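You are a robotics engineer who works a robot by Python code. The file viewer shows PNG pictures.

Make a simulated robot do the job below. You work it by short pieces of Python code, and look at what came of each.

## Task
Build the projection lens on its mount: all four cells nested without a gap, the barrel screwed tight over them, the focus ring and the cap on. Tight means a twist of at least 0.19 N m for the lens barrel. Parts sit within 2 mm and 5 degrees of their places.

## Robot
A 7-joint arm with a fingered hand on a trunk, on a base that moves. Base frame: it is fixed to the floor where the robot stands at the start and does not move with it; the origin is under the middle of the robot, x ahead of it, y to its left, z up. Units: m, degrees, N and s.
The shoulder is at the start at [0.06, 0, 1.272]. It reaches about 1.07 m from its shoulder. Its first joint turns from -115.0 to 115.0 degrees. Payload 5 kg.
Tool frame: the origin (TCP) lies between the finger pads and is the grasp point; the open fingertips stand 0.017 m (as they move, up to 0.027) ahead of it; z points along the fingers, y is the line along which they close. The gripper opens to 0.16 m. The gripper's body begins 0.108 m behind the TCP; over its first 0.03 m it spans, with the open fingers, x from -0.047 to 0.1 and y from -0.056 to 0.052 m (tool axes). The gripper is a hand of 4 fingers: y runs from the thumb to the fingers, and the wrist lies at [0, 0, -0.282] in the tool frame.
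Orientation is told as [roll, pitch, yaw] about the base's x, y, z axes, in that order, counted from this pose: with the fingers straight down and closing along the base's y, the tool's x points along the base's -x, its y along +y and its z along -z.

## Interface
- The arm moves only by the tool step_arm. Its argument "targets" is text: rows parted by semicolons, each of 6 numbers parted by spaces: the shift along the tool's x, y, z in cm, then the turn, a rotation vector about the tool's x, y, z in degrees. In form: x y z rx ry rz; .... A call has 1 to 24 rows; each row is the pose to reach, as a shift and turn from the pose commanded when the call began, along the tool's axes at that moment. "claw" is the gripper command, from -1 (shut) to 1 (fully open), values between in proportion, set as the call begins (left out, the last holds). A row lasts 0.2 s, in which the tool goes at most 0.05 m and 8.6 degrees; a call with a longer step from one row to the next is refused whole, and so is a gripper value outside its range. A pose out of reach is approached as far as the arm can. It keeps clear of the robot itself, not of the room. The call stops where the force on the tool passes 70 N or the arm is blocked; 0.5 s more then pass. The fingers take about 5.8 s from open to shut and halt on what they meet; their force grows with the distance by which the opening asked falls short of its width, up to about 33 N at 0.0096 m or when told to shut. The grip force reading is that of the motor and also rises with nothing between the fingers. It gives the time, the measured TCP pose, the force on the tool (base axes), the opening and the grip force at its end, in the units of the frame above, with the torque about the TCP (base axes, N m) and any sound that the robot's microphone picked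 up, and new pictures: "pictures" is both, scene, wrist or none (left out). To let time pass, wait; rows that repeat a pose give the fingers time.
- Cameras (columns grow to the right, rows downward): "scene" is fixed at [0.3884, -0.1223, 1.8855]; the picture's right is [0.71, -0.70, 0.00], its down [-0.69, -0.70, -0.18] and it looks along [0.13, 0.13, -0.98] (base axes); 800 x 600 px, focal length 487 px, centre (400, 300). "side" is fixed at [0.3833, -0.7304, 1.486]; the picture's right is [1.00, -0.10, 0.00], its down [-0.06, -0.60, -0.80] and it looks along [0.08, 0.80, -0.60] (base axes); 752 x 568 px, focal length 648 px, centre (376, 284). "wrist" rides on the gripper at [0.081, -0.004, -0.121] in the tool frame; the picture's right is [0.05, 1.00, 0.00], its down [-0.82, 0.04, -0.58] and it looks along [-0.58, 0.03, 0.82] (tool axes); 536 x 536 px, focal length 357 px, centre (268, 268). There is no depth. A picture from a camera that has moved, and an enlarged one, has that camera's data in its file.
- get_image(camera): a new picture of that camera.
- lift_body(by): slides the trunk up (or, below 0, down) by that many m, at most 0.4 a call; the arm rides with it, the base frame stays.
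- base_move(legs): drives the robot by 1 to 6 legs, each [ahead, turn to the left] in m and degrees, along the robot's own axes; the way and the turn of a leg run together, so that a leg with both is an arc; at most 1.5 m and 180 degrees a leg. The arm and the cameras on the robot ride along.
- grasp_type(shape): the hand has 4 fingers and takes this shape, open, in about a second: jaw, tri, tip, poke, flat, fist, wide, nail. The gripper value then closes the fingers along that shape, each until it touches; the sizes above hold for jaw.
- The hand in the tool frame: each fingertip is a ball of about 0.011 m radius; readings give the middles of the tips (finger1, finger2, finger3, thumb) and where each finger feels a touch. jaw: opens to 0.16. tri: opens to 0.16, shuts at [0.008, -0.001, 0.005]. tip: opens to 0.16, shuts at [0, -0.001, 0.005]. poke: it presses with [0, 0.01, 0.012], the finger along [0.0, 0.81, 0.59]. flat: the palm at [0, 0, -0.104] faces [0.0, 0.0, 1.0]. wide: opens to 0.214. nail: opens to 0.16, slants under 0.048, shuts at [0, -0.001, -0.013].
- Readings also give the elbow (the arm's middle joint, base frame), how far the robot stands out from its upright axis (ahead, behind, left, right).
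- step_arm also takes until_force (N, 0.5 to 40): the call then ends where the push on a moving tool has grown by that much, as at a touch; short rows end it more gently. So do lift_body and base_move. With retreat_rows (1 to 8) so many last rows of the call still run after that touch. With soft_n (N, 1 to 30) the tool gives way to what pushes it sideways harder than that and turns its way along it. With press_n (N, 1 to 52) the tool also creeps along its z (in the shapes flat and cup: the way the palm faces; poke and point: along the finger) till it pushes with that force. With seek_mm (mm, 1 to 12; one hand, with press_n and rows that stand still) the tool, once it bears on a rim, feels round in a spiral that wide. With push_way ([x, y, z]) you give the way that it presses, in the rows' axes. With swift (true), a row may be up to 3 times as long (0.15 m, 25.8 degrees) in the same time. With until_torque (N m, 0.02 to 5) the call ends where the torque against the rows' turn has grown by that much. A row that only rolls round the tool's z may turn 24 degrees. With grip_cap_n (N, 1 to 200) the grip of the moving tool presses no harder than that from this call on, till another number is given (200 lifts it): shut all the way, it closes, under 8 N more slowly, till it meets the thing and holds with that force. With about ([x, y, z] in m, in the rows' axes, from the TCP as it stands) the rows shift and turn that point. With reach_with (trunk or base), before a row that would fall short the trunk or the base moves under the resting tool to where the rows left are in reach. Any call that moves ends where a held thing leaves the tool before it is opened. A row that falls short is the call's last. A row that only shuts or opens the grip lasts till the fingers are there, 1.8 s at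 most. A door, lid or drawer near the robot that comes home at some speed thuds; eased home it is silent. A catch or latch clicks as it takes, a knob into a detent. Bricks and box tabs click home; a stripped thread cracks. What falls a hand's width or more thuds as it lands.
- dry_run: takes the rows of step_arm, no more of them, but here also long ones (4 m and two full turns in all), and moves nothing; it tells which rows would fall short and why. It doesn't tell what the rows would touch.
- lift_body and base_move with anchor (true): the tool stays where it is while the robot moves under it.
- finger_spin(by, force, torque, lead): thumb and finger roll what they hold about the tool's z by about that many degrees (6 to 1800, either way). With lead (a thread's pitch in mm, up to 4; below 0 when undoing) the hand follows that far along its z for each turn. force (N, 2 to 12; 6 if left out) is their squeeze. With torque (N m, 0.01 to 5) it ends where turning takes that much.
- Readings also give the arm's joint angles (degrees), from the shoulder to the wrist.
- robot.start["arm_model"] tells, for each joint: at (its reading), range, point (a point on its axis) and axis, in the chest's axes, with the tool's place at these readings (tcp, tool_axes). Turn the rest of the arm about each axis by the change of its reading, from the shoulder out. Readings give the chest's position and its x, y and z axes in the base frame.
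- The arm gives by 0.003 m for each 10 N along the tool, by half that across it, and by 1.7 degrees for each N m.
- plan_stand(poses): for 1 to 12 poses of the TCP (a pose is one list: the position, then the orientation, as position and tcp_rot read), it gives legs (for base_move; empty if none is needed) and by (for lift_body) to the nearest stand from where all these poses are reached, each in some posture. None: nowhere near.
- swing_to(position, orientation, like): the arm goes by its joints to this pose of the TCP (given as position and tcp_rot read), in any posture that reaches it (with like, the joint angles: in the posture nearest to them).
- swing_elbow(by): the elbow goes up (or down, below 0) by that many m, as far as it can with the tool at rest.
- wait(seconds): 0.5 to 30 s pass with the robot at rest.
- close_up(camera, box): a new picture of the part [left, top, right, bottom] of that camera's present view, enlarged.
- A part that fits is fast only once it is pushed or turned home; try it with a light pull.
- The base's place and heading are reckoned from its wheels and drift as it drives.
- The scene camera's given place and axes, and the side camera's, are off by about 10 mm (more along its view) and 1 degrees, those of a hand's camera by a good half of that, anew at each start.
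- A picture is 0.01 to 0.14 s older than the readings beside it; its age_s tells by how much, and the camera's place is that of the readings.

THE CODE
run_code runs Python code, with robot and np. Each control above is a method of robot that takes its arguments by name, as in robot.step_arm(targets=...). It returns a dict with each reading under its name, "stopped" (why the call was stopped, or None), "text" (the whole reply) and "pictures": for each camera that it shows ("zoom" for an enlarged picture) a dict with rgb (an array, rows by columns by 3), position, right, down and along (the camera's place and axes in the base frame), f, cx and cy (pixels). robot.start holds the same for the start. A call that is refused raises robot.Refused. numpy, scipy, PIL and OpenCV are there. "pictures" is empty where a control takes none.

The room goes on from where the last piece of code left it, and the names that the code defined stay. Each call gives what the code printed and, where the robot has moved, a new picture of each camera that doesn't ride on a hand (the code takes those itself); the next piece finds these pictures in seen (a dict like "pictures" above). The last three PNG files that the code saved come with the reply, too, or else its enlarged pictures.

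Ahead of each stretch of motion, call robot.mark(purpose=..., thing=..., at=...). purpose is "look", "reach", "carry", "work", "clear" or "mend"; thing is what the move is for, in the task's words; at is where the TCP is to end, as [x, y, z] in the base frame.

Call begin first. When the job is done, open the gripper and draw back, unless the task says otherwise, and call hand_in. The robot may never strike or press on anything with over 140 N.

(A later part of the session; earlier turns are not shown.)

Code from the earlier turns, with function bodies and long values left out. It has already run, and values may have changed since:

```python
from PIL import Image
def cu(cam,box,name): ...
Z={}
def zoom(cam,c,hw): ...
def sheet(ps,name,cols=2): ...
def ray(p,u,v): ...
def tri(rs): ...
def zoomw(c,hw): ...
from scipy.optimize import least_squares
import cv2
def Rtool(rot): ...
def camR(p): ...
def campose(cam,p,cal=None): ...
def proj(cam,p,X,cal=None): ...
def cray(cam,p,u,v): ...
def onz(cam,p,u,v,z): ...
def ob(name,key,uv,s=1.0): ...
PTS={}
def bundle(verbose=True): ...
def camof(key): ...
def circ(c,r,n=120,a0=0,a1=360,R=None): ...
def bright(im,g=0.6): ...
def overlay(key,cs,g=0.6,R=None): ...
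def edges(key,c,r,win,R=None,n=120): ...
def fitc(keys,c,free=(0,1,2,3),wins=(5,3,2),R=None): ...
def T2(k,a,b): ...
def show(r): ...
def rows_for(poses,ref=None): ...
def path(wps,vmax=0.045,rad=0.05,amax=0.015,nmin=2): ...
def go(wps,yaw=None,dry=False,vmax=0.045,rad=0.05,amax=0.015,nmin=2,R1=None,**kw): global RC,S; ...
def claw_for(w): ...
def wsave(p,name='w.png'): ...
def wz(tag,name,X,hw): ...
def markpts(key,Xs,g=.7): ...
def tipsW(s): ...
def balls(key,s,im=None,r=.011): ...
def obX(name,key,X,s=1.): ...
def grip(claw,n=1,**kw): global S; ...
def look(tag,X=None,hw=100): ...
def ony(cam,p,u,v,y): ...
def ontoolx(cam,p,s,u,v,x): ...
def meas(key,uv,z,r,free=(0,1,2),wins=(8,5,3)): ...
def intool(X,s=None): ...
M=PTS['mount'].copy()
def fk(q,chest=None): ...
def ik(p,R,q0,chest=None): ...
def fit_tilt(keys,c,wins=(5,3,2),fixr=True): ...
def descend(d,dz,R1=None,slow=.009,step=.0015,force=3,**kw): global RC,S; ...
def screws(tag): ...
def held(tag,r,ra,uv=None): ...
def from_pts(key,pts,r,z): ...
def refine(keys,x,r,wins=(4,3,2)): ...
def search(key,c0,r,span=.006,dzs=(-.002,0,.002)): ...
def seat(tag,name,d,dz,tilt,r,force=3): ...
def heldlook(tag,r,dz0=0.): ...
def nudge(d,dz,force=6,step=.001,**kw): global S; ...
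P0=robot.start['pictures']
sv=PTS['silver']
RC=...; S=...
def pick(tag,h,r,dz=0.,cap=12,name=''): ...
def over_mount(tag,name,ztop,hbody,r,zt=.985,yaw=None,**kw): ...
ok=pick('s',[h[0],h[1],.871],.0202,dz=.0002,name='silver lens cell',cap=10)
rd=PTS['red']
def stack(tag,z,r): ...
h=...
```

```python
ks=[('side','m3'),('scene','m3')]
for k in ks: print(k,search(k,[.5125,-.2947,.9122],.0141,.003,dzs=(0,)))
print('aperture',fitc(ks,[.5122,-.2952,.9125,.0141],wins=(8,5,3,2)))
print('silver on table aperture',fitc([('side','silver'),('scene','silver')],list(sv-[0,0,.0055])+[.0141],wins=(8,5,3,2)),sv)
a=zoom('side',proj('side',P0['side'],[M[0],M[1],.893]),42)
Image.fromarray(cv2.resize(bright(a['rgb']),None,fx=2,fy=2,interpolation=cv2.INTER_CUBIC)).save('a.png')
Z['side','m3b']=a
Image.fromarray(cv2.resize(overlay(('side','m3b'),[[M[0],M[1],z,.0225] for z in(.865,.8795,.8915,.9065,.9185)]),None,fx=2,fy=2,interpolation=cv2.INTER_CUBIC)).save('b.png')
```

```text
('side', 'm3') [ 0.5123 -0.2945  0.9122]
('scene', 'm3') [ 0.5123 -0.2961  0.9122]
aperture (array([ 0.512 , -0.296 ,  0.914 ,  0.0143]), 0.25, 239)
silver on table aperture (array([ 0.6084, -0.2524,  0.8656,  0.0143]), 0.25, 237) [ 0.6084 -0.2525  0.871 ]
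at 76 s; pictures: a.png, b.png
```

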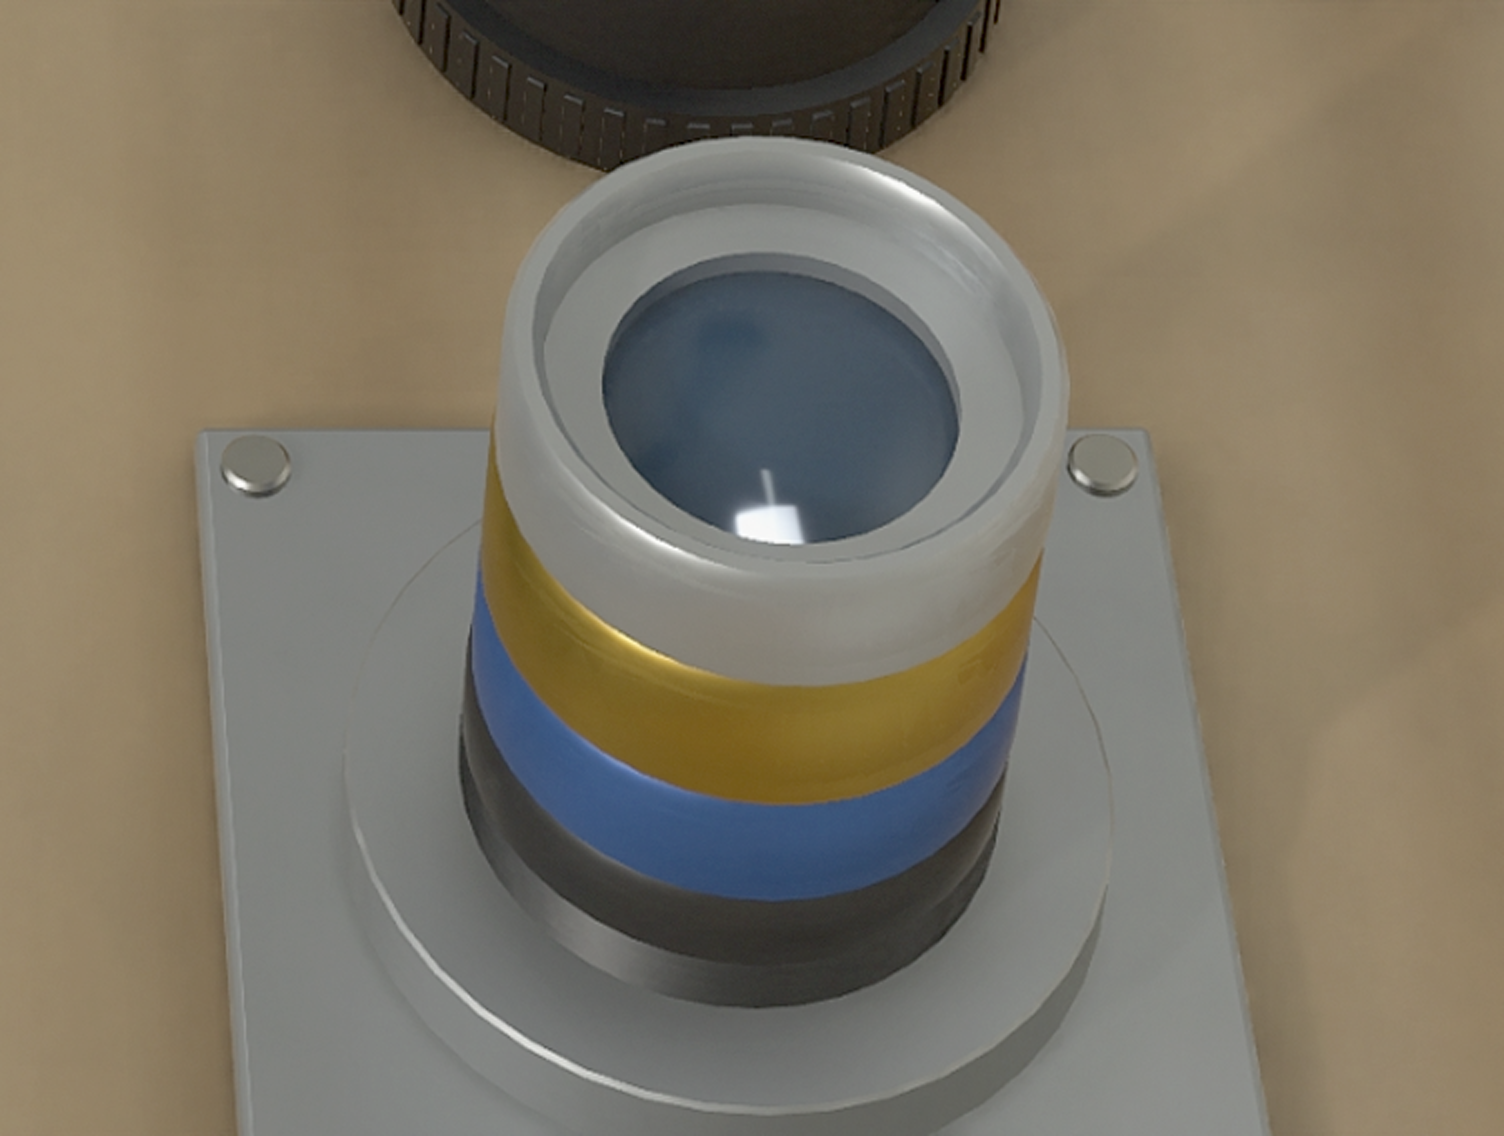

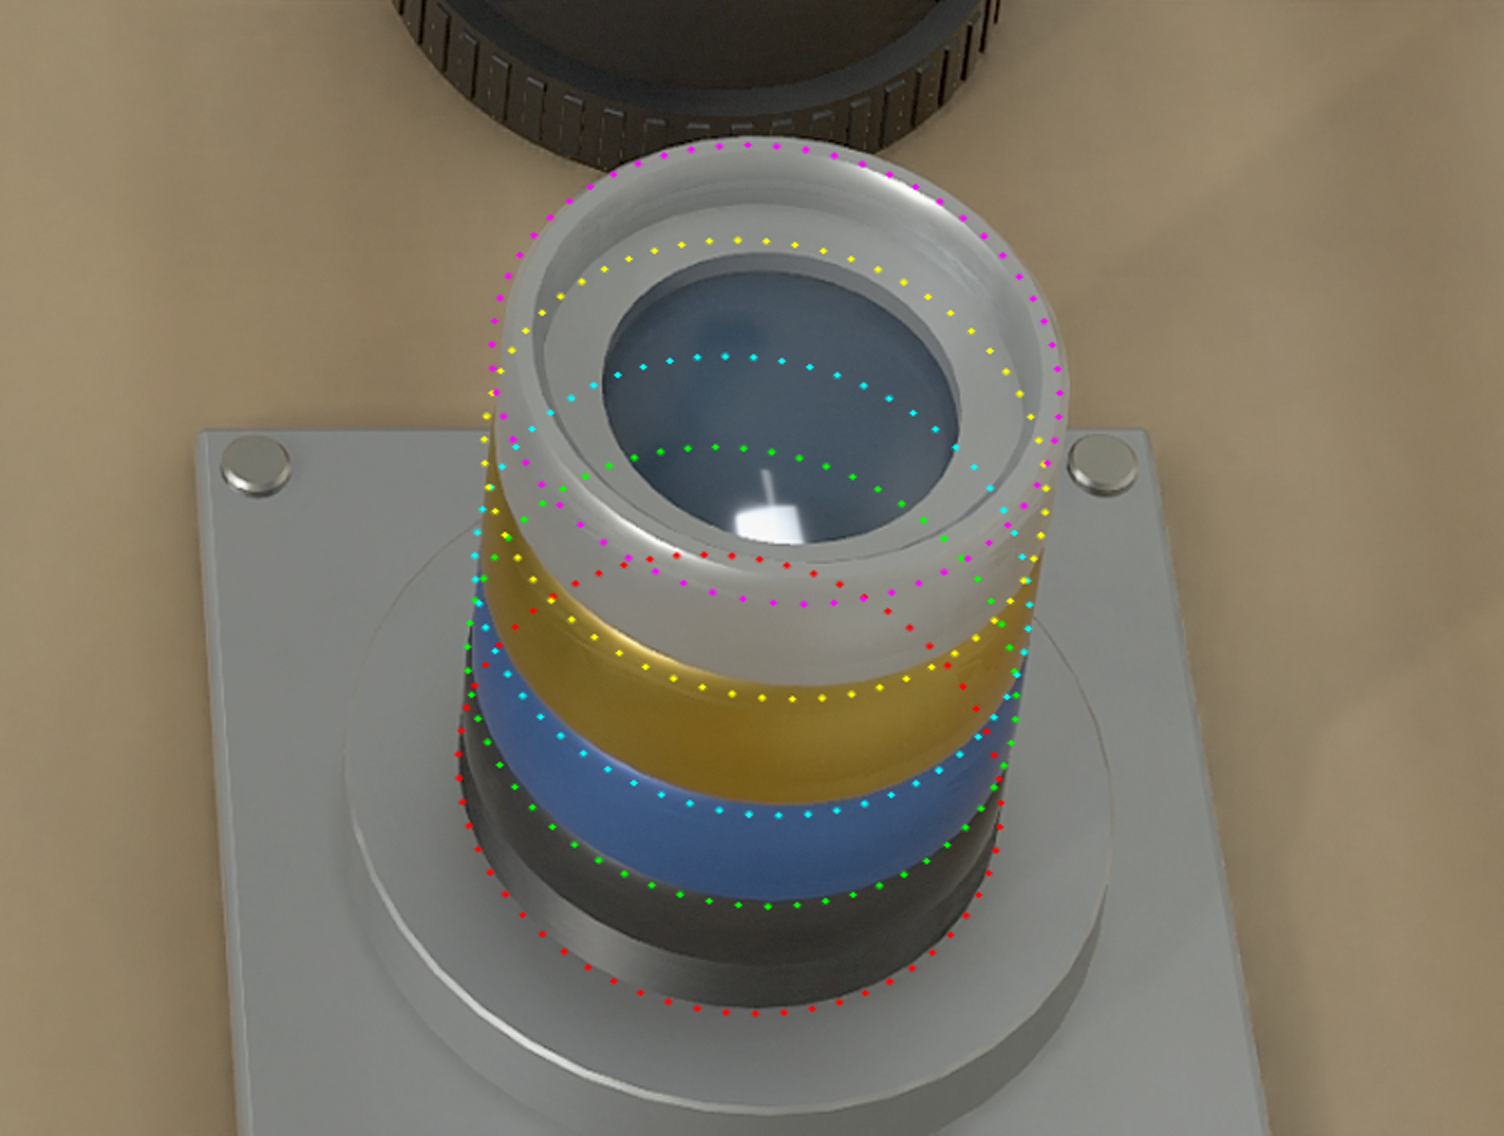

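```python
ok=pick('r',[h[0],h[1],.871],.0189,dz=.0003,name='red lens cell',cap=10);print(ok)
if ok: x=over_mount('r2','red lens cell',.9194,.013,.0189,zt=.985,yaw=30)
```

```text
{'stopped': None, 'time_s': 78.1, 'position': [0.548, 0.0485, 0.8708], 'tcp_rot': [-0.1, 0.1, -20.0], 'contact_force': [0.4, -0.5, 0.0], 'moment': [0.02, 0.03, -0.01], 'gripper_width': 0.0601, 'grasp_force': 0.0, 'shape': 'jaw', 'fingertips': [[0.0295, 0.0413, 0.006], [0.0003, 0.041, 0.0058], [-0.0296, 0.0413, 0.0066], [-0.0001, -0.0431, 0.004]], 'joint angles': [3.9, 42.4, 11.2, 113.0, -25.2, 30.4, -57.6], "joints allow a turn about the tool's z of": [320.0, -140.0], 'chest position': [0.0003, -0.0009, 1.2302]}
(array([0.55  , 0.0477, 0.8687, 0.0189]), 0.03, 120) [-0.0021 -0.0001  0.0021]
{'stopped': None, 'time_s': 81.0, 'position': [0.5479, 0.0485, 0.8711], 'tcp_rot': [-0.1, 0.1, -20.0], 'contact_force': [-0.1, 0.2, -0.3], 'mean force': [-0.15, -0.02, 0.03], 'moment': [0.02, -0.01, -0.01], 'gripper_width': 0.0266, 'grasp_force': 8.7, 'shape': 'jaw', 'fingertips': [[0.0297, 0.0084, 0.0064], [0.0001, 0.0329, 0.0062], [-0.0294, 0.0093, 0.0058], [-0.0005, -0.0304, 0.0038]], 'touch': [[0.0212, 0.0067, 0.005], [0.0, 0.0233, 0.0066], [-0.0223, 0.0077, 0.0061], [0.0002, -0.0213, 0.0041]], 'joint angles': [4.0, 42.4, 11.2, 113.1, -25.2, 30.4, -57.6], "joints allow a turn about the tool's z of": [320.0, -140.0], 'chest position': [0.0002, -0.0009, 1.2302]}
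True
{'stopped': None, 'time_s': 84.2, 'position': [0.5117, -0.2978, 0.9565], 'tcp_rot': [-0.2, 0.2, 29.9], 'contact_force': [-0.8, 0.0, -0.2], 'moment': [0.0, -0.01, 0.02], 'gripper_width': 0.0259, 'grasp_force': 9.9, 'shape': 'jaw', 'fingertips': [[0.0304, 0.0076, 0.0048], [0.0001, 0.0329, 0.0062], [-0.0294, 0.0093, 0.0058], [-0.0005, -0.0304, 0.0038]], 'touch': [[0.0215, 0.0064, 0.0046], [0.0002, 0.024, 0.0057], [-0.0222, 0.0071, 0.0057], [0.0, -0.0211, 0.0049]], 'joint angles': [51.2, 38.5, 22.8, 104.6, -34.5, 47.8, -148.6], "joints allow a turn about the tool's z of": [360.0, -40.0], 'chest position': [0.0002, -0.0013, 1.2302]}
[('r2', 'h')] [ 0.5104 -0.2973  0.9566] tilt [-1.7 -0.5] 0.23 109 tool [ 0.0009  0.0011 -0.0001]
side (array([ 0.5102, -0.2965,  0.9566,  0.0189]), 0.23, 94)
screws [(array([ 0.0003, -0.0017]), np.float64(0.0026), 0.21), (array([-0.    , -0.0018]), np.float64(0.0025), 0.67)]
at 84 s; pictures: scene, side, a.png
```

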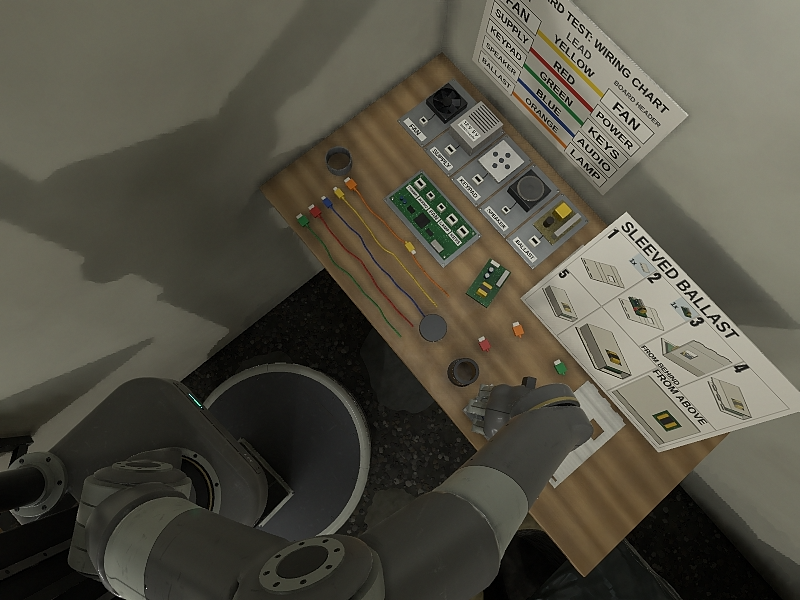

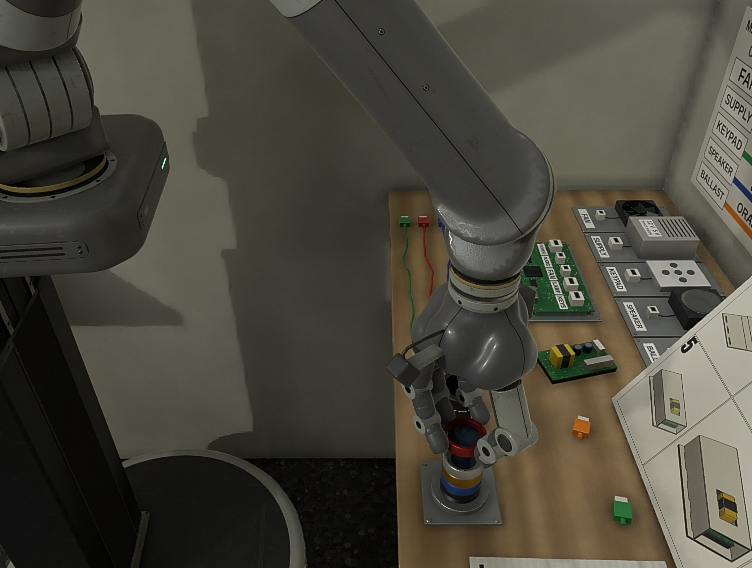

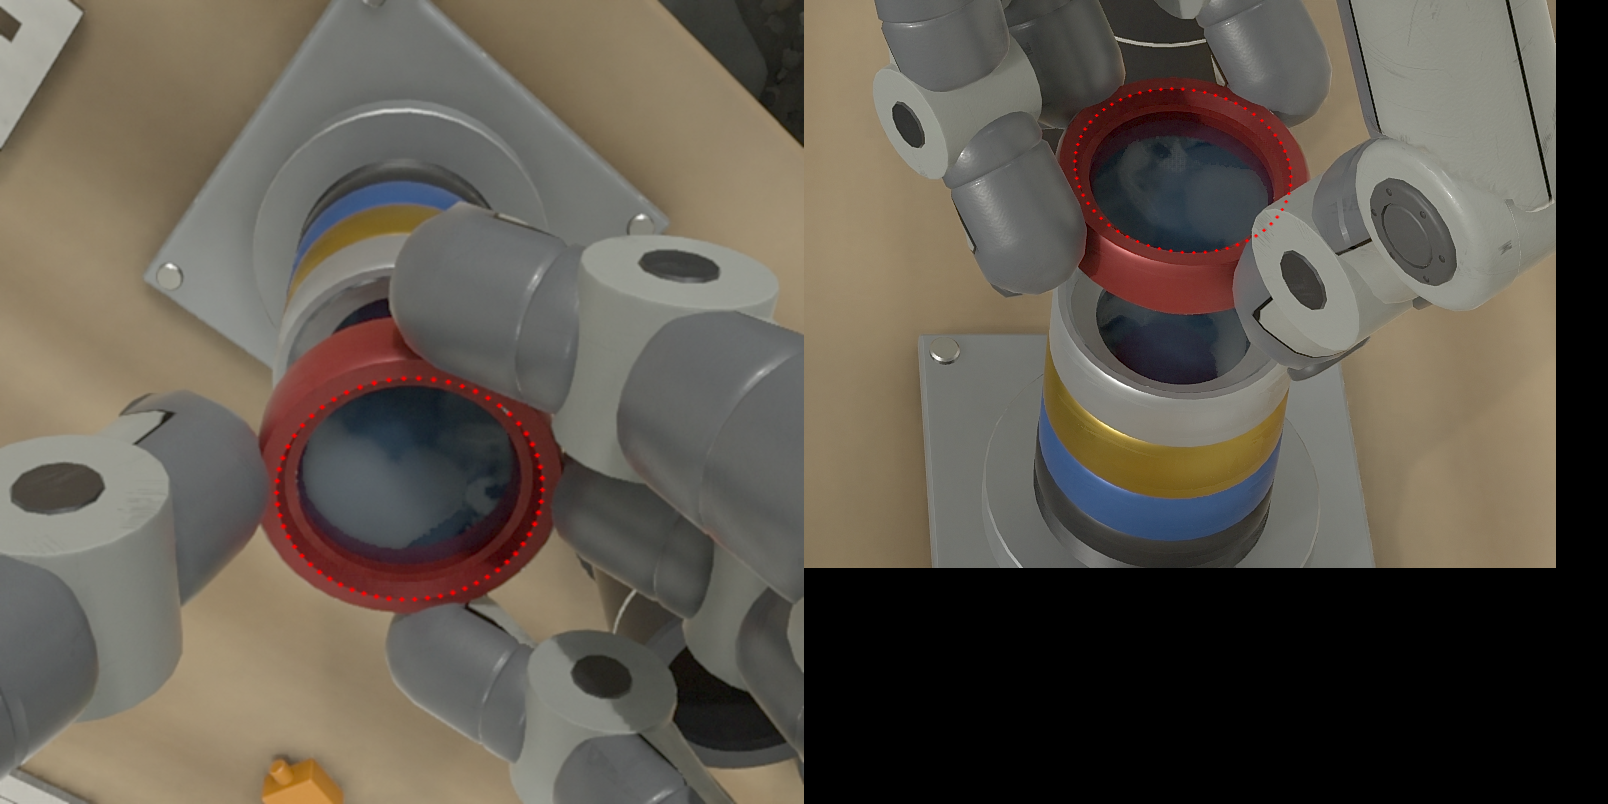

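```python
x=seat('r3','red lens cell',(.0014,-.0003),.024,(-1.6,-.5),.0189,force=5)
```

```text
{'stopped': "stopped in row 12: the force on the tool changed by as much as was asked; the commanded pose now lies on the row's line, as far along as the tool got", 'time_s': 87.4, 'position': [0.5116, -0.2963, 0.9323], 'tcp_rot': [1.7, -0.4, 29.9], 'contact_force': [-0.4, 0.7, 2.0], 'moment': [-0.02, 0.02, -0.02], 'gripper_width': 0.0254, 'grasp_force': 10.1, 'shape': 'jaw', 'fingertips': [[0.0307, 0.0071, 0.0062], [0.0001, 0.0329, 0.0062], [-0.0294, 0.0093, 0.0058], [-0.0005, -0.0304, 0.0038]], 'touch': [[0.0218, 0.0063, 0.0059], [-0.0001, 0.0245, 0.0064], [-0.0228, 0.0066, 0.0063], [-0.0004, -0.0216, 0.004]], 'joint angles': [51.8, 42.2, 22.8, 102.8, -34.1, 47.4, -149.7], "joints allow a turn about the tool's z of": [360.0, -30.0], 'chest position': [0.0001, -0.0011, 1.2302], 'stopped in row 12': "the force on the tool changed by as much as was asked; the commanded pose now lies on the row's line, as far along as the tool got"}
[('r3', 'h')] [ 0.5111 -0.297   0.9318] tilt [0.1 0.1] 0.23 108 tool [ 0.0008 -0.0004  0.0005]
side (array([ 0.5112, -0.2962,  0.9318,  0.0189]), 0.27, 94)
screws [(array([ 0.0002, -0.001 ]), np.float64(0.0027), 0.47), (array([-0.    , -0.0002]), np.float64(0.0028), 0.7)]
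at 87 s; pictures: scene, side, a.png
```

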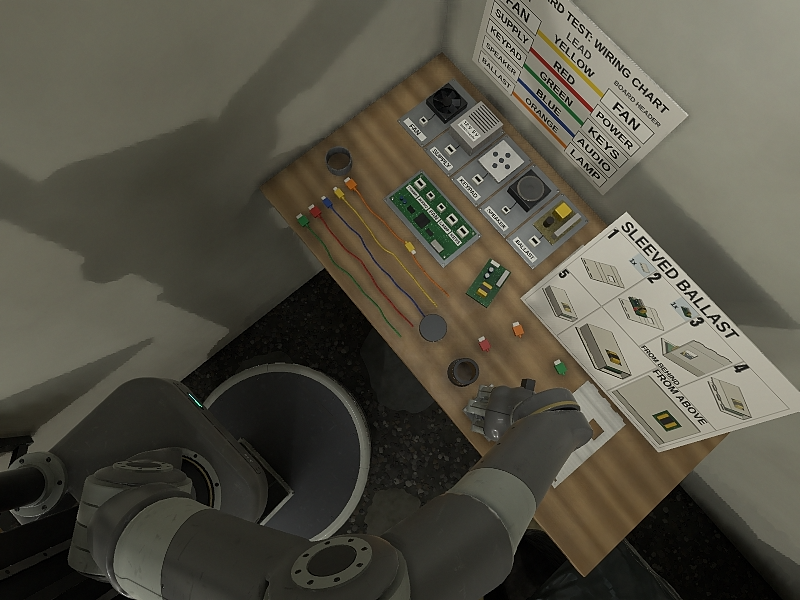

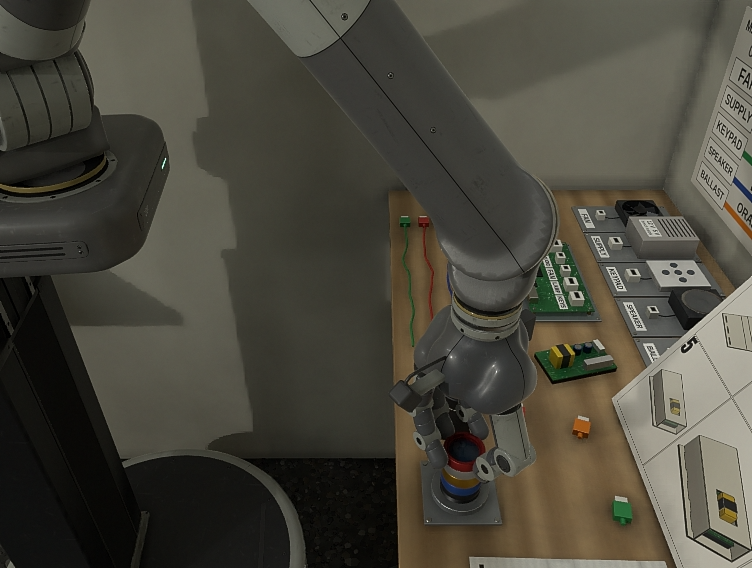

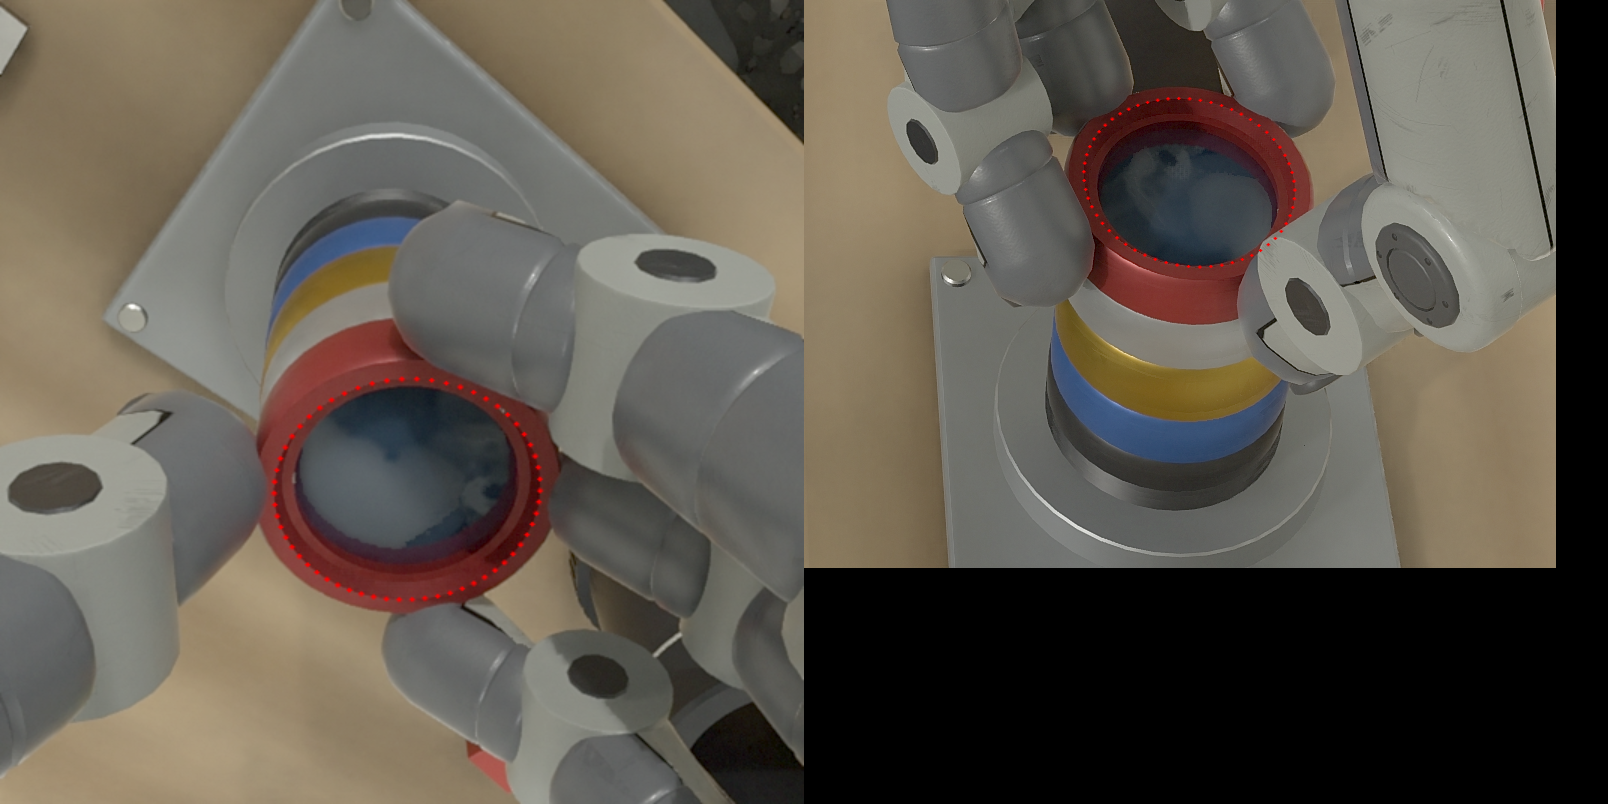

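```python
robot.mark(purpose='clear',thing='red lens cell',at=S['position'])
grip(claw_for(.06))
B=PTS['barrel']
if not S.get('touch'):
    robot.mark(purpose='reach',thing='lens barrel',at=[float(B[0]),float(B[1]),.903])
    p0=np.array(S['position'])
    go([[p0[0],p0[1],.975],[B[0],B[1],.975],[B[0],B[1],.948]],yaw=30,rad=.02,vmax=.025,amax=.01,claw=claw_for(.07))
    look('b1',B,130);key=('b1','z')
    h,R=refine([key],np.r_[search(key,B,.0194),0,0],.0194)
    wsave(Z['b1','full'])
    a=zoom('side',proj('side',P0['side'],[M[0],M[1],.9]),48);Z['side','m4']=a
    xs,R=refine([('side','m4')],np.r_[search(('side','m4'),[M[0],M[1],.932],.0189,.003),0,0],.0189)
    Image.fromarray(cv2.resize(bright(a['rgb']),None,fx=1.5,fy=1.5,interpolation=cv2.INTER_CUBIC)).save('b.png')
```

```text
{'stopped': None, 'time_s': 88.9, 'position': [0.5117, -0.2963, 0.9319], 'tcp_rot': [1.7, -0.4, 29.9], 'contact_force': [0.0, 0.7, 0.1], 'mean force': [-0.05, 0.05, 0.55], 'moment': [0.01, 0.0, -0.01], 'gripper_width': 0.0614, 'grasp_force': 0.0, 'shape': 'jaw', 'fingertips': [[0.0301, 0.0408, 0.0064], [-0.0008, 0.0409, 0.007], [-0.0301, 0.0406, 0.0068], [-0.0007, -0.0434, 0.0038]], 'joint angles': [51.8, 42.2, 22.8, 102.8, -34.0, 47.4, -149.7], "joints allow a turn about the tool's z of": [360.0, -30.0], 'chest position': [0.0002, -0.0011, 1.2302]}
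{'stopped': None, 'time_s': 91.1, 'position': [0.5299, -0.2005, 0.9473], 'tcp_rot': [0.3, 0.2, 30.0], 'contact_force': [0.3, -0.7, -0.1], 'moment': [-0.01, -0.01, 0.0], 'gripper_width': 0.0694, 'grasp_force': 0.0, 'shape': 'jaw', 'fingertips': [[0.0298, 0.0448, 0.0066], [-0.0003, 0.0445, 0.0076], [-0.0307, 0.0465, 0.0063], [0.0001, -0.0469, 0.0044]], 'joint angles': [42.3, 36.8, 23.5, 110.2, -34.3, 44.1, -136.1], "joints allow a turn about the tool's z of": [360.0, -50.0], 'chest position': [0.0002, -0.0009, 1.2302]}
[('b1', 'z')] [ 0.5288 -0.1985  0.922 ] tilt [-0.1  0.2] 0.01 120 tool [-0.0002  0.0022  0.0253]
[('side', 'm4')] [ 0.5109 -0.2962  0.9323] tilt [-0.3  0.3] 0.17 111 tool [ 0.0643 -0.0735  0.0148]
at 91 s; pictures: scene, side, a.png, w.png, b.png
```

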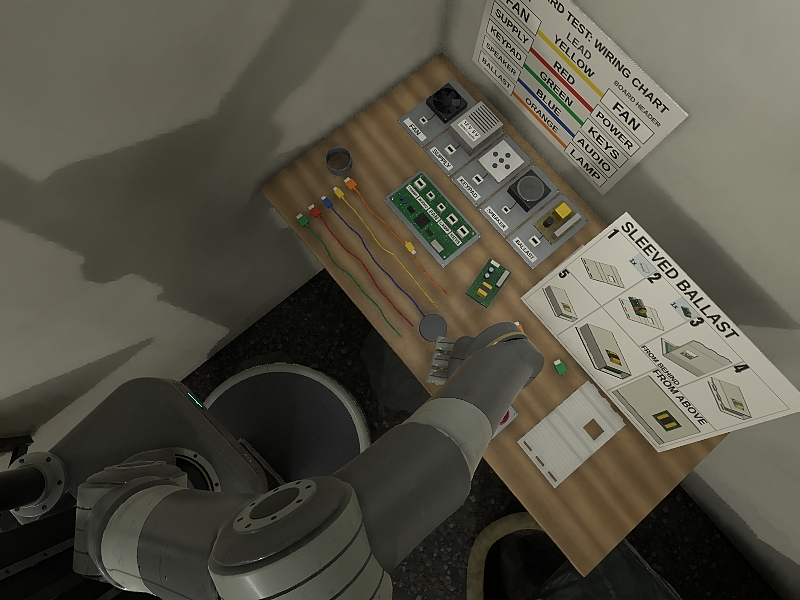

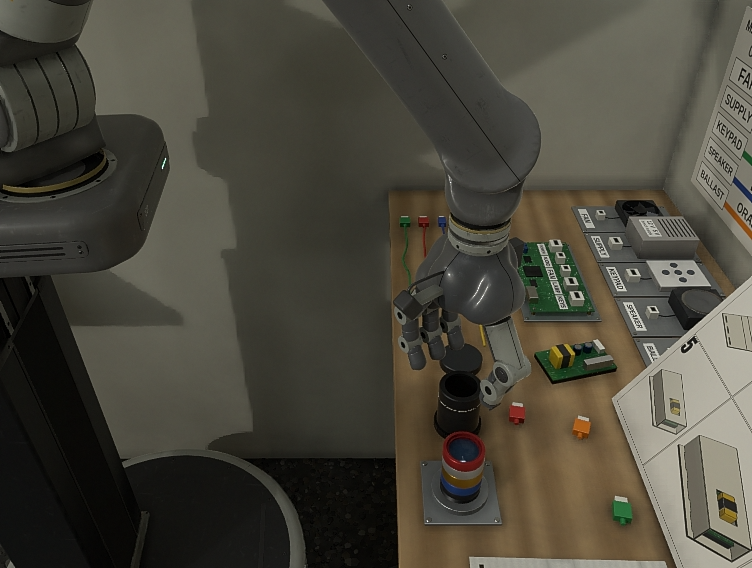

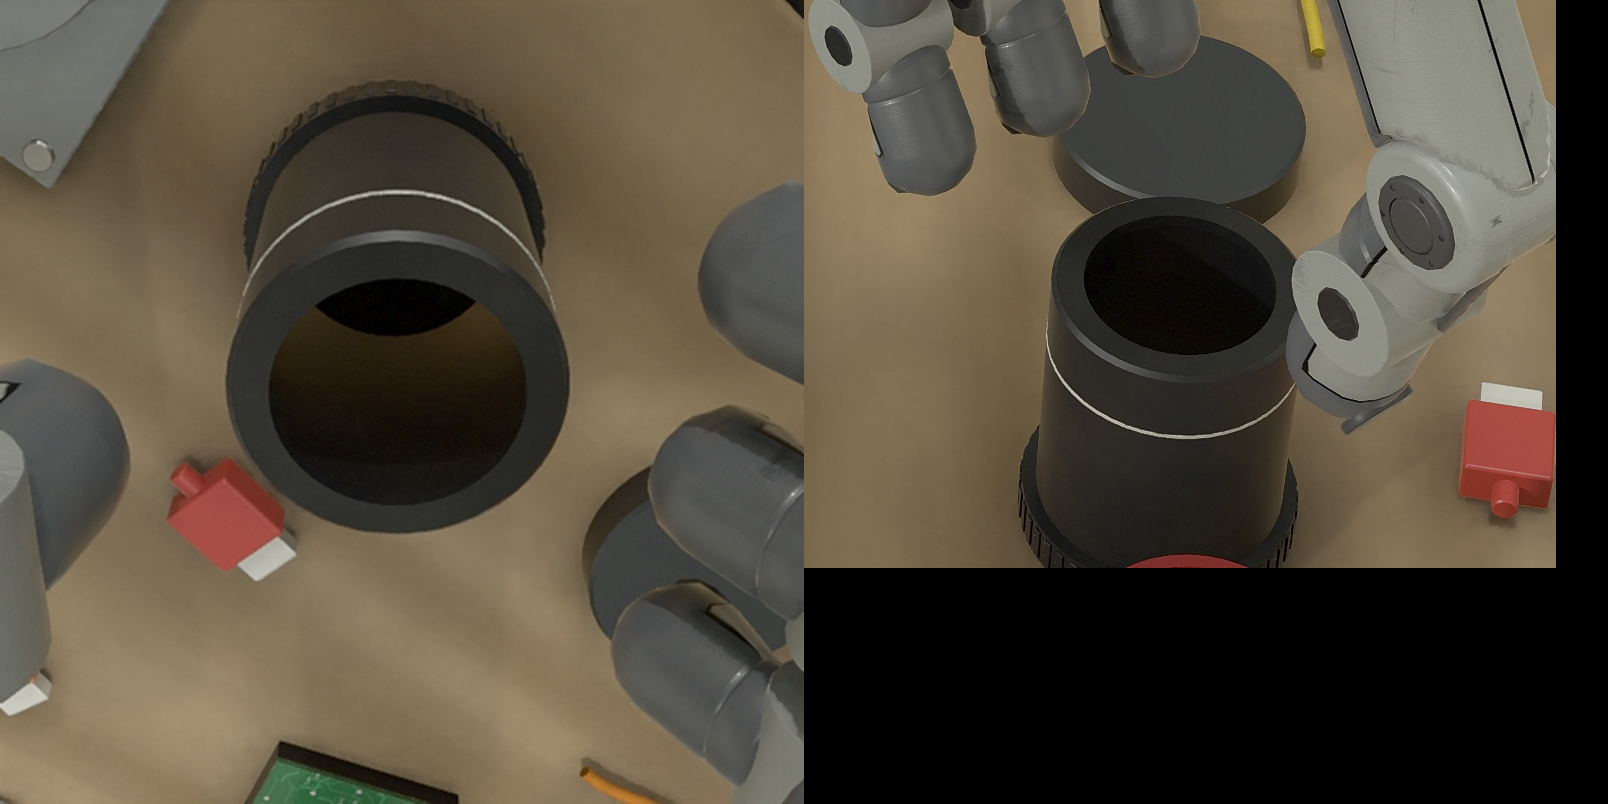

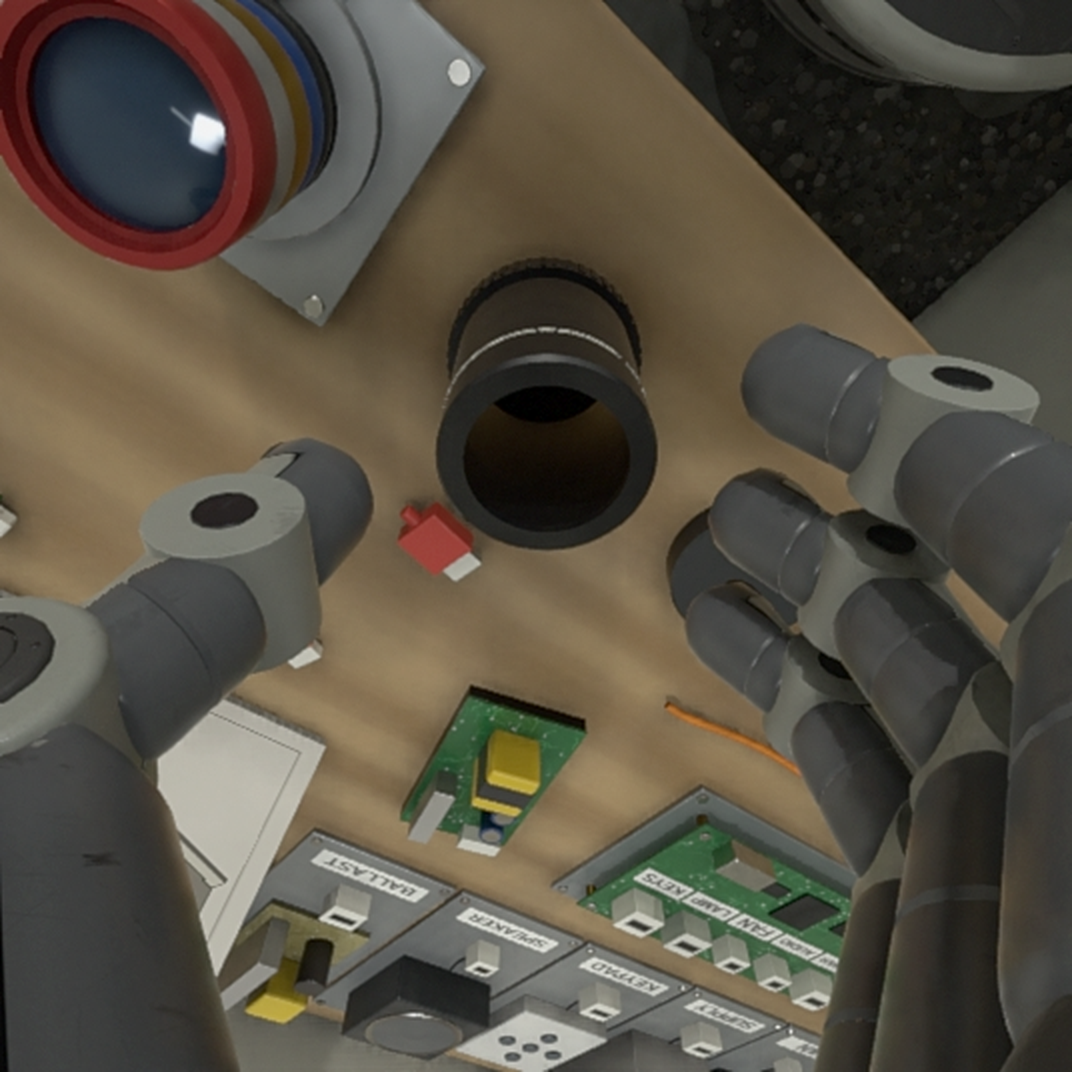

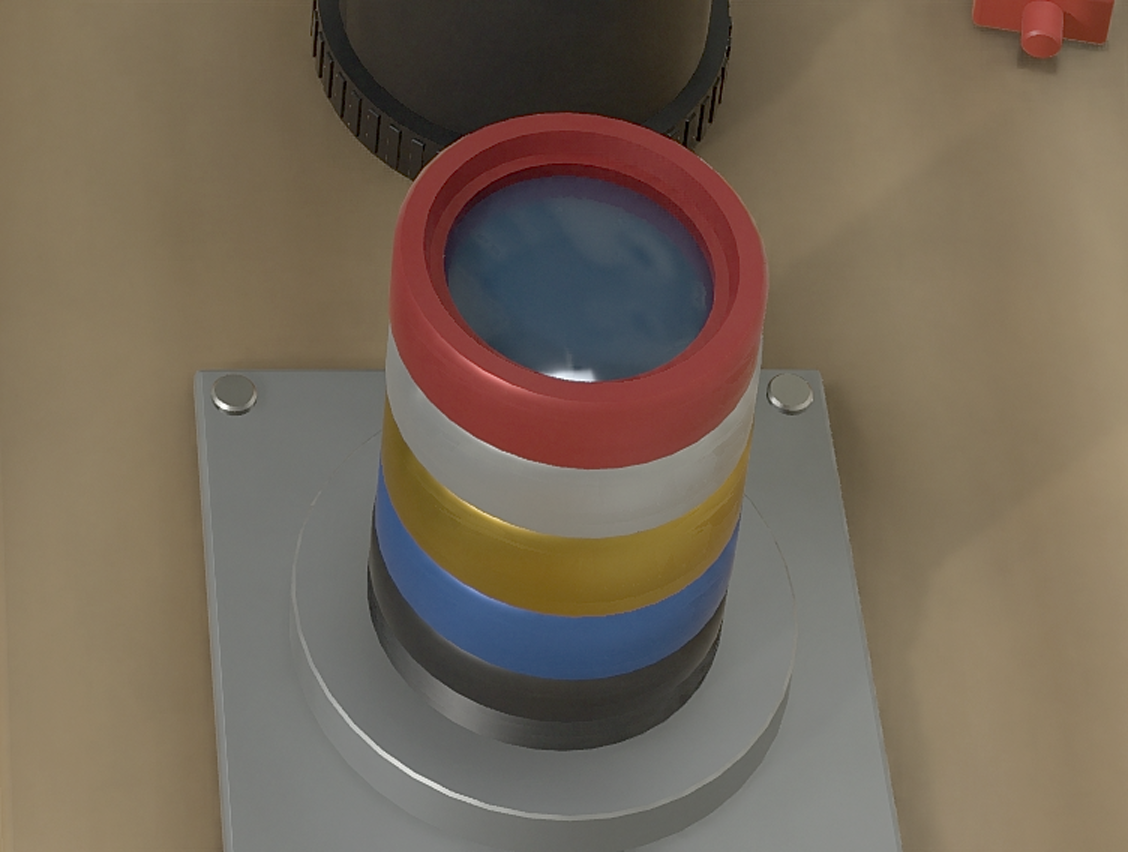

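```python
ks=[('side','barrel'),('scene','barrel')]
for nm,uv,r in[('white',(400,310),.0259),('flange top',(380,464),.0297),('bottom',(380,492),.030)]:
    s=least_squares(lambda z:np.linalg.norm(onz('side',Z[ks[0]],*uv,z[0])[:2]-B[:2])-r,[.86 if nm!='white' else .905]);print(nm,s.x,B[2]-s.x)
ok=pick('b',[h[0],h[1],.923],.0194,dz=-.018,name='lens barrel',cap=18);print(ok)
look('b2',np.array(S['position'])-[0,0,.005],150);key=('b2','z')
x,R=refine([key],np.r_[search(key,B,.0194),0,0],.0194)
x,R=refine([('side','b2')],np.r_[search(('side','b2'),B,.0194),0,0],.0194)
```

```text
white [0.9065] [0.0167]
flange top [0.8643] [0.059]
bottom [0.8558] [0.0674]
{'stopped': None, 'time_s': 93.4, 'position': [0.5268, -0.1985, 0.9052], 'tcp_rot': [-0.2, 0.0, 29.9], 'contact_force': [0.1, 0.2, 0.2], 'moment': [0.0, 0.02, -0.01], 'gripper_width': 0.0695, 'grasp_force': 0.0, 'shape': 'jaw', 'fingertips': [[0.0298, 0.0448, 0.0066], [-0.0003, 0.0445, 0.0076], [-0.0307, 0.0465, 0.0063], [0.0001, -0.0469, 0.0044]], 'joint angles': [40.2, 41.0, 21.0, 110.7, -35.7, 38.1, -131.6], "joints allow a turn about the tool's z of": [360.0, -50.0], 'chest position': [0.0001, -0.0009, 1.2302]}
(array([ 0.5283, -0.1979,  0.9223,  0.0194]), 0.02, 120) [-0.0016 -0.0003 -0.0171]
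{'stopped': None, 'time_s': 96.9, 'position': [0.5271, -0.1987, 0.905], 'tcp_rot': [-0.2, -0.1, 29.9], 'contact_force': [0.1, -0.4, 0.6], 'mean force': [-0.09, 0.18, 0.2], 'moment': [0.0, -0.03, 0.02], 'gripper_width': 0.0346, 'grasp_force': 13.0, 'shape': 'jaw', 'fingertips': [[0.0298, 0.0101, 0.006], [-0.0003, 0.0328, 0.0062], [-0.031, 0.0173, 0.0064], [0.0, -0.0362, 0.0036]], 'touch': [[0.0231, 0.0073, 0.0062], [0.001, 0.0235, 0.006], [-0.024, 0.0115, 0.0058], [-0.0013, -0.0271, 0.0039]], 'joint angles': [40.1, 41.1, 20.9, 110.6, -35.7, 38.1, -131.6], "joints allow a turn about the tool's z of": [360.0, -50.0], 'chest position': [0.0002, -0.0011, 1.2302]}
True
[('b2', 'z')] [ 0.5292 -0.1982  0.9222] tilt [-0.3  0.1] 0.01 120 tool [-0.0021 -0.0007 -0.0172]
[('side', 'b2')] [ 0.529  -0.1986  0.9237] tilt [-0.2  0.4] 0.01 120 tool [-0.0017 -0.0009 -0.0187]
at 97 s; pictures: scene, side, a.png
```

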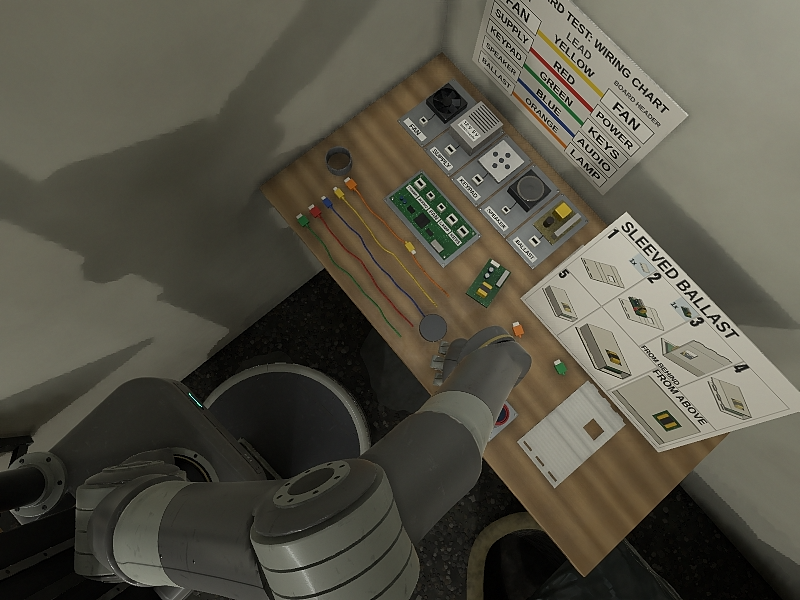

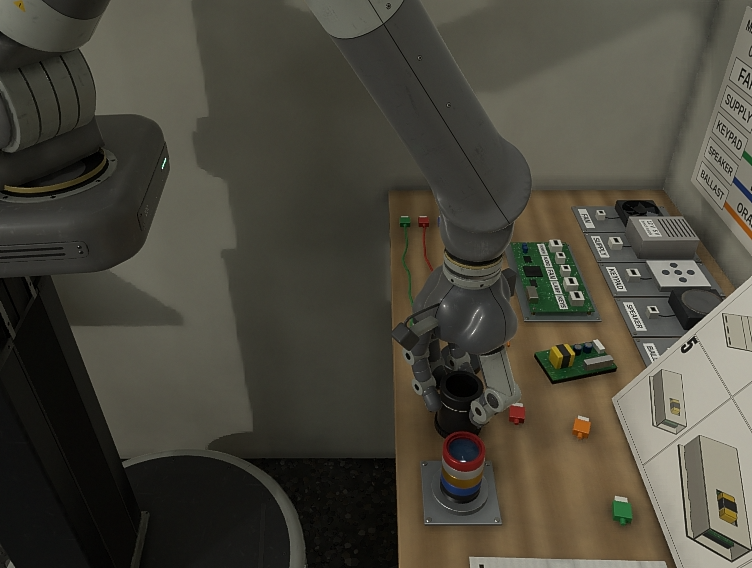

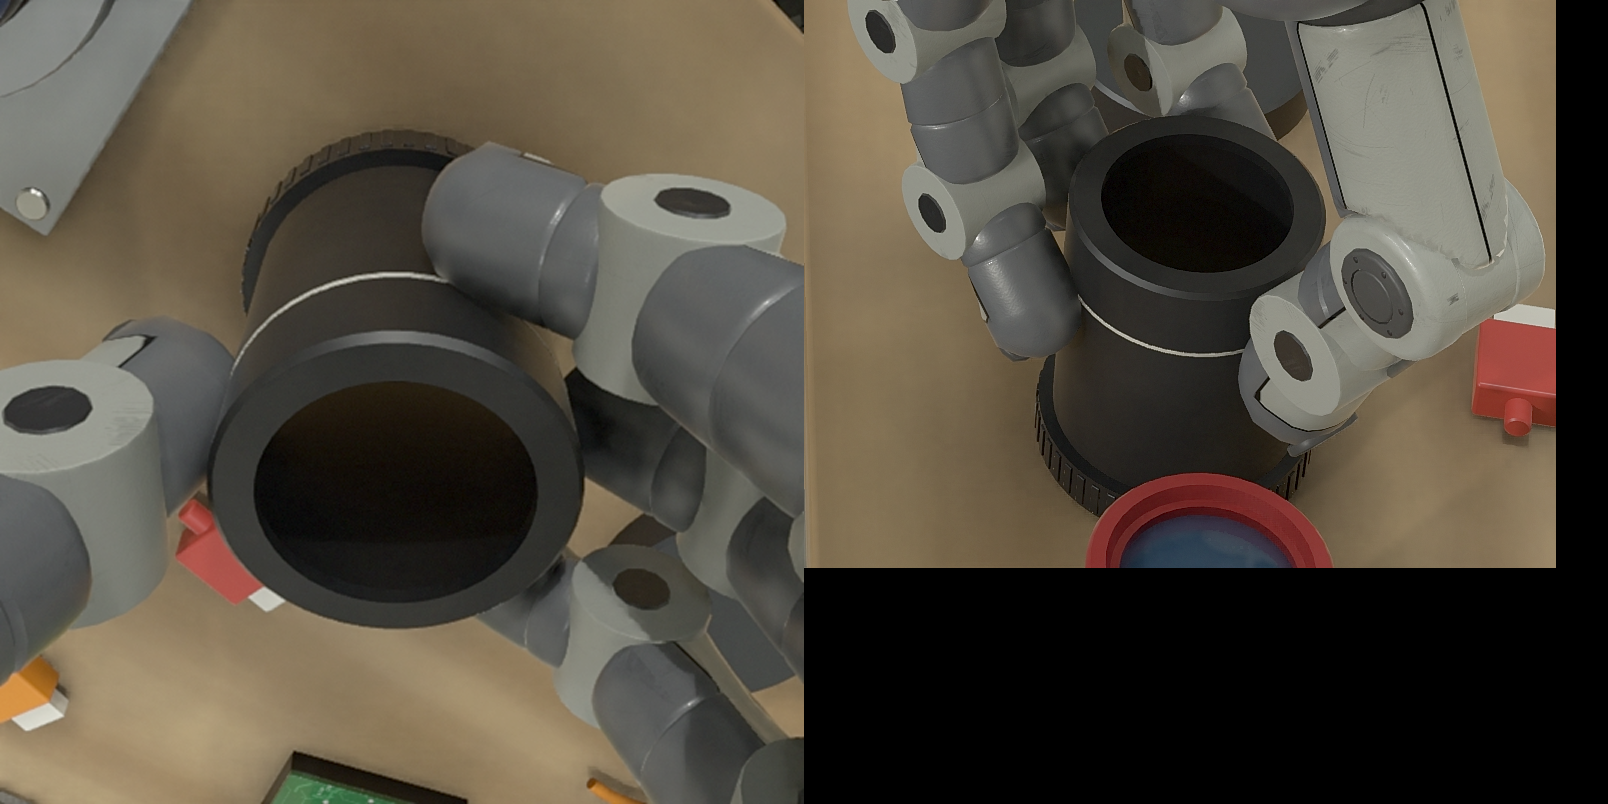

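```python
off=RC@np.array([-.0017,-.0009,0]);t=np.array([M[0],M[1]+.0003,.992])-off
robot.mark(purpose='carry',thing='lens barrel',at=[float(t[0]),float(t[1]),.92])
p0=np.array(S['position'])
go([[p0[0],p0[1],1.008],[t[0],t[1],1.008],t],rad=.025,vmax=.025,amax=.008)
def barrel_look(tag):
    look(tag,np.array(S['position'])-[0,0,.02],190);key=(tag,'h');c0=np.array(S['position'])+[0,0,.018];wz(tag,'h',c0,110)
    x,R=refine([key],np.r_[search(key,c0,.0194),0,0],.0194,(8,6,4,3,2))
    ks=('side',tag);x2,R2=refine([ks],np.r_[search(ks,x[:3],.0194,.003),x[3:5]],.0194,(6,4,3,2))
    print('bottom',x[:3]-R[:,2]*.07,x2[:3]-R2[:,2]*.07);print('screws',screws(tag))
    mdl=lambda x,R:[list(x[:3])+[.0194],list(x[:3]-R[:,2]*.0167)+[.0259],list(x[:3]-R[:,2]*.059)+[.0297],list(x[:3]-R[:,2]*.0674)+[.03]]
    sheet([cv2.resize(overlay((tag,'z'),mdl(x,R),R=R),(804,804)),overlay(ks,mdl(x2,R2),R=R2)],'a.png')
    return x,x2
x,x2=barrel_look('b3')
```

```text
{'stopped': None, 'time_s': 99.7, 'position': [0.5109, -0.2976, 0.9923], 'tcp_rot': [-0.1, -0.1, 29.9], 'contact_force': [-0.3, 0.5, -1.9], 'moment': [0.04, -0.03, 0.04], 'gripper_width': 0.0342, 'grasp_force': 18.3, 'shape': 'jaw', 'fingertips': [[0.0298, 0.0101, 0.006], [-0.0003, 0.0328, 0.0062], [-0.031, 0.0173, 0.0064], [0.0, -0.0362, 0.0036]], 'touch': [[0.0235, 0.0075, 0.0066], [0.001, 0.0234, 0.0056], [-0.0248, 0.0122, 0.006], [-0.0011, -0.0274, 0.0041]], 'joint angles': [52.6, 34.9, 24.4, 104.4, -33.5, 52.2, -151.7], "joints allow a turn about the tool's z of": [360.0, -30.0], 'chest position': [0.0003, -0.0011, 1.2302]}
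[('b3', 'h')] [ 0.5112 -0.2983  1.0107] tilt [-0.8  0.3] 0.01 120 tool [ 0.     -0.0008 -0.0184]
[('side', 'b3')] [ 0.5117 -0.2975  1.0114] tilt [-0.6  0.4] 0.01 119 tool [-0.0008 -0.0004 -0.0191]
bottom [ 0.5109 -0.2992  0.9407] [ 0.5113 -0.2983  0.9414]
screws [(array([-0.0004, -0.0016]), np.float64(0.0027), 0.38), (array([-0.0004, -0.0016]), np.float64(0.0026), 0.22)]
at 100 s; pictures: scene, side, a.png
```

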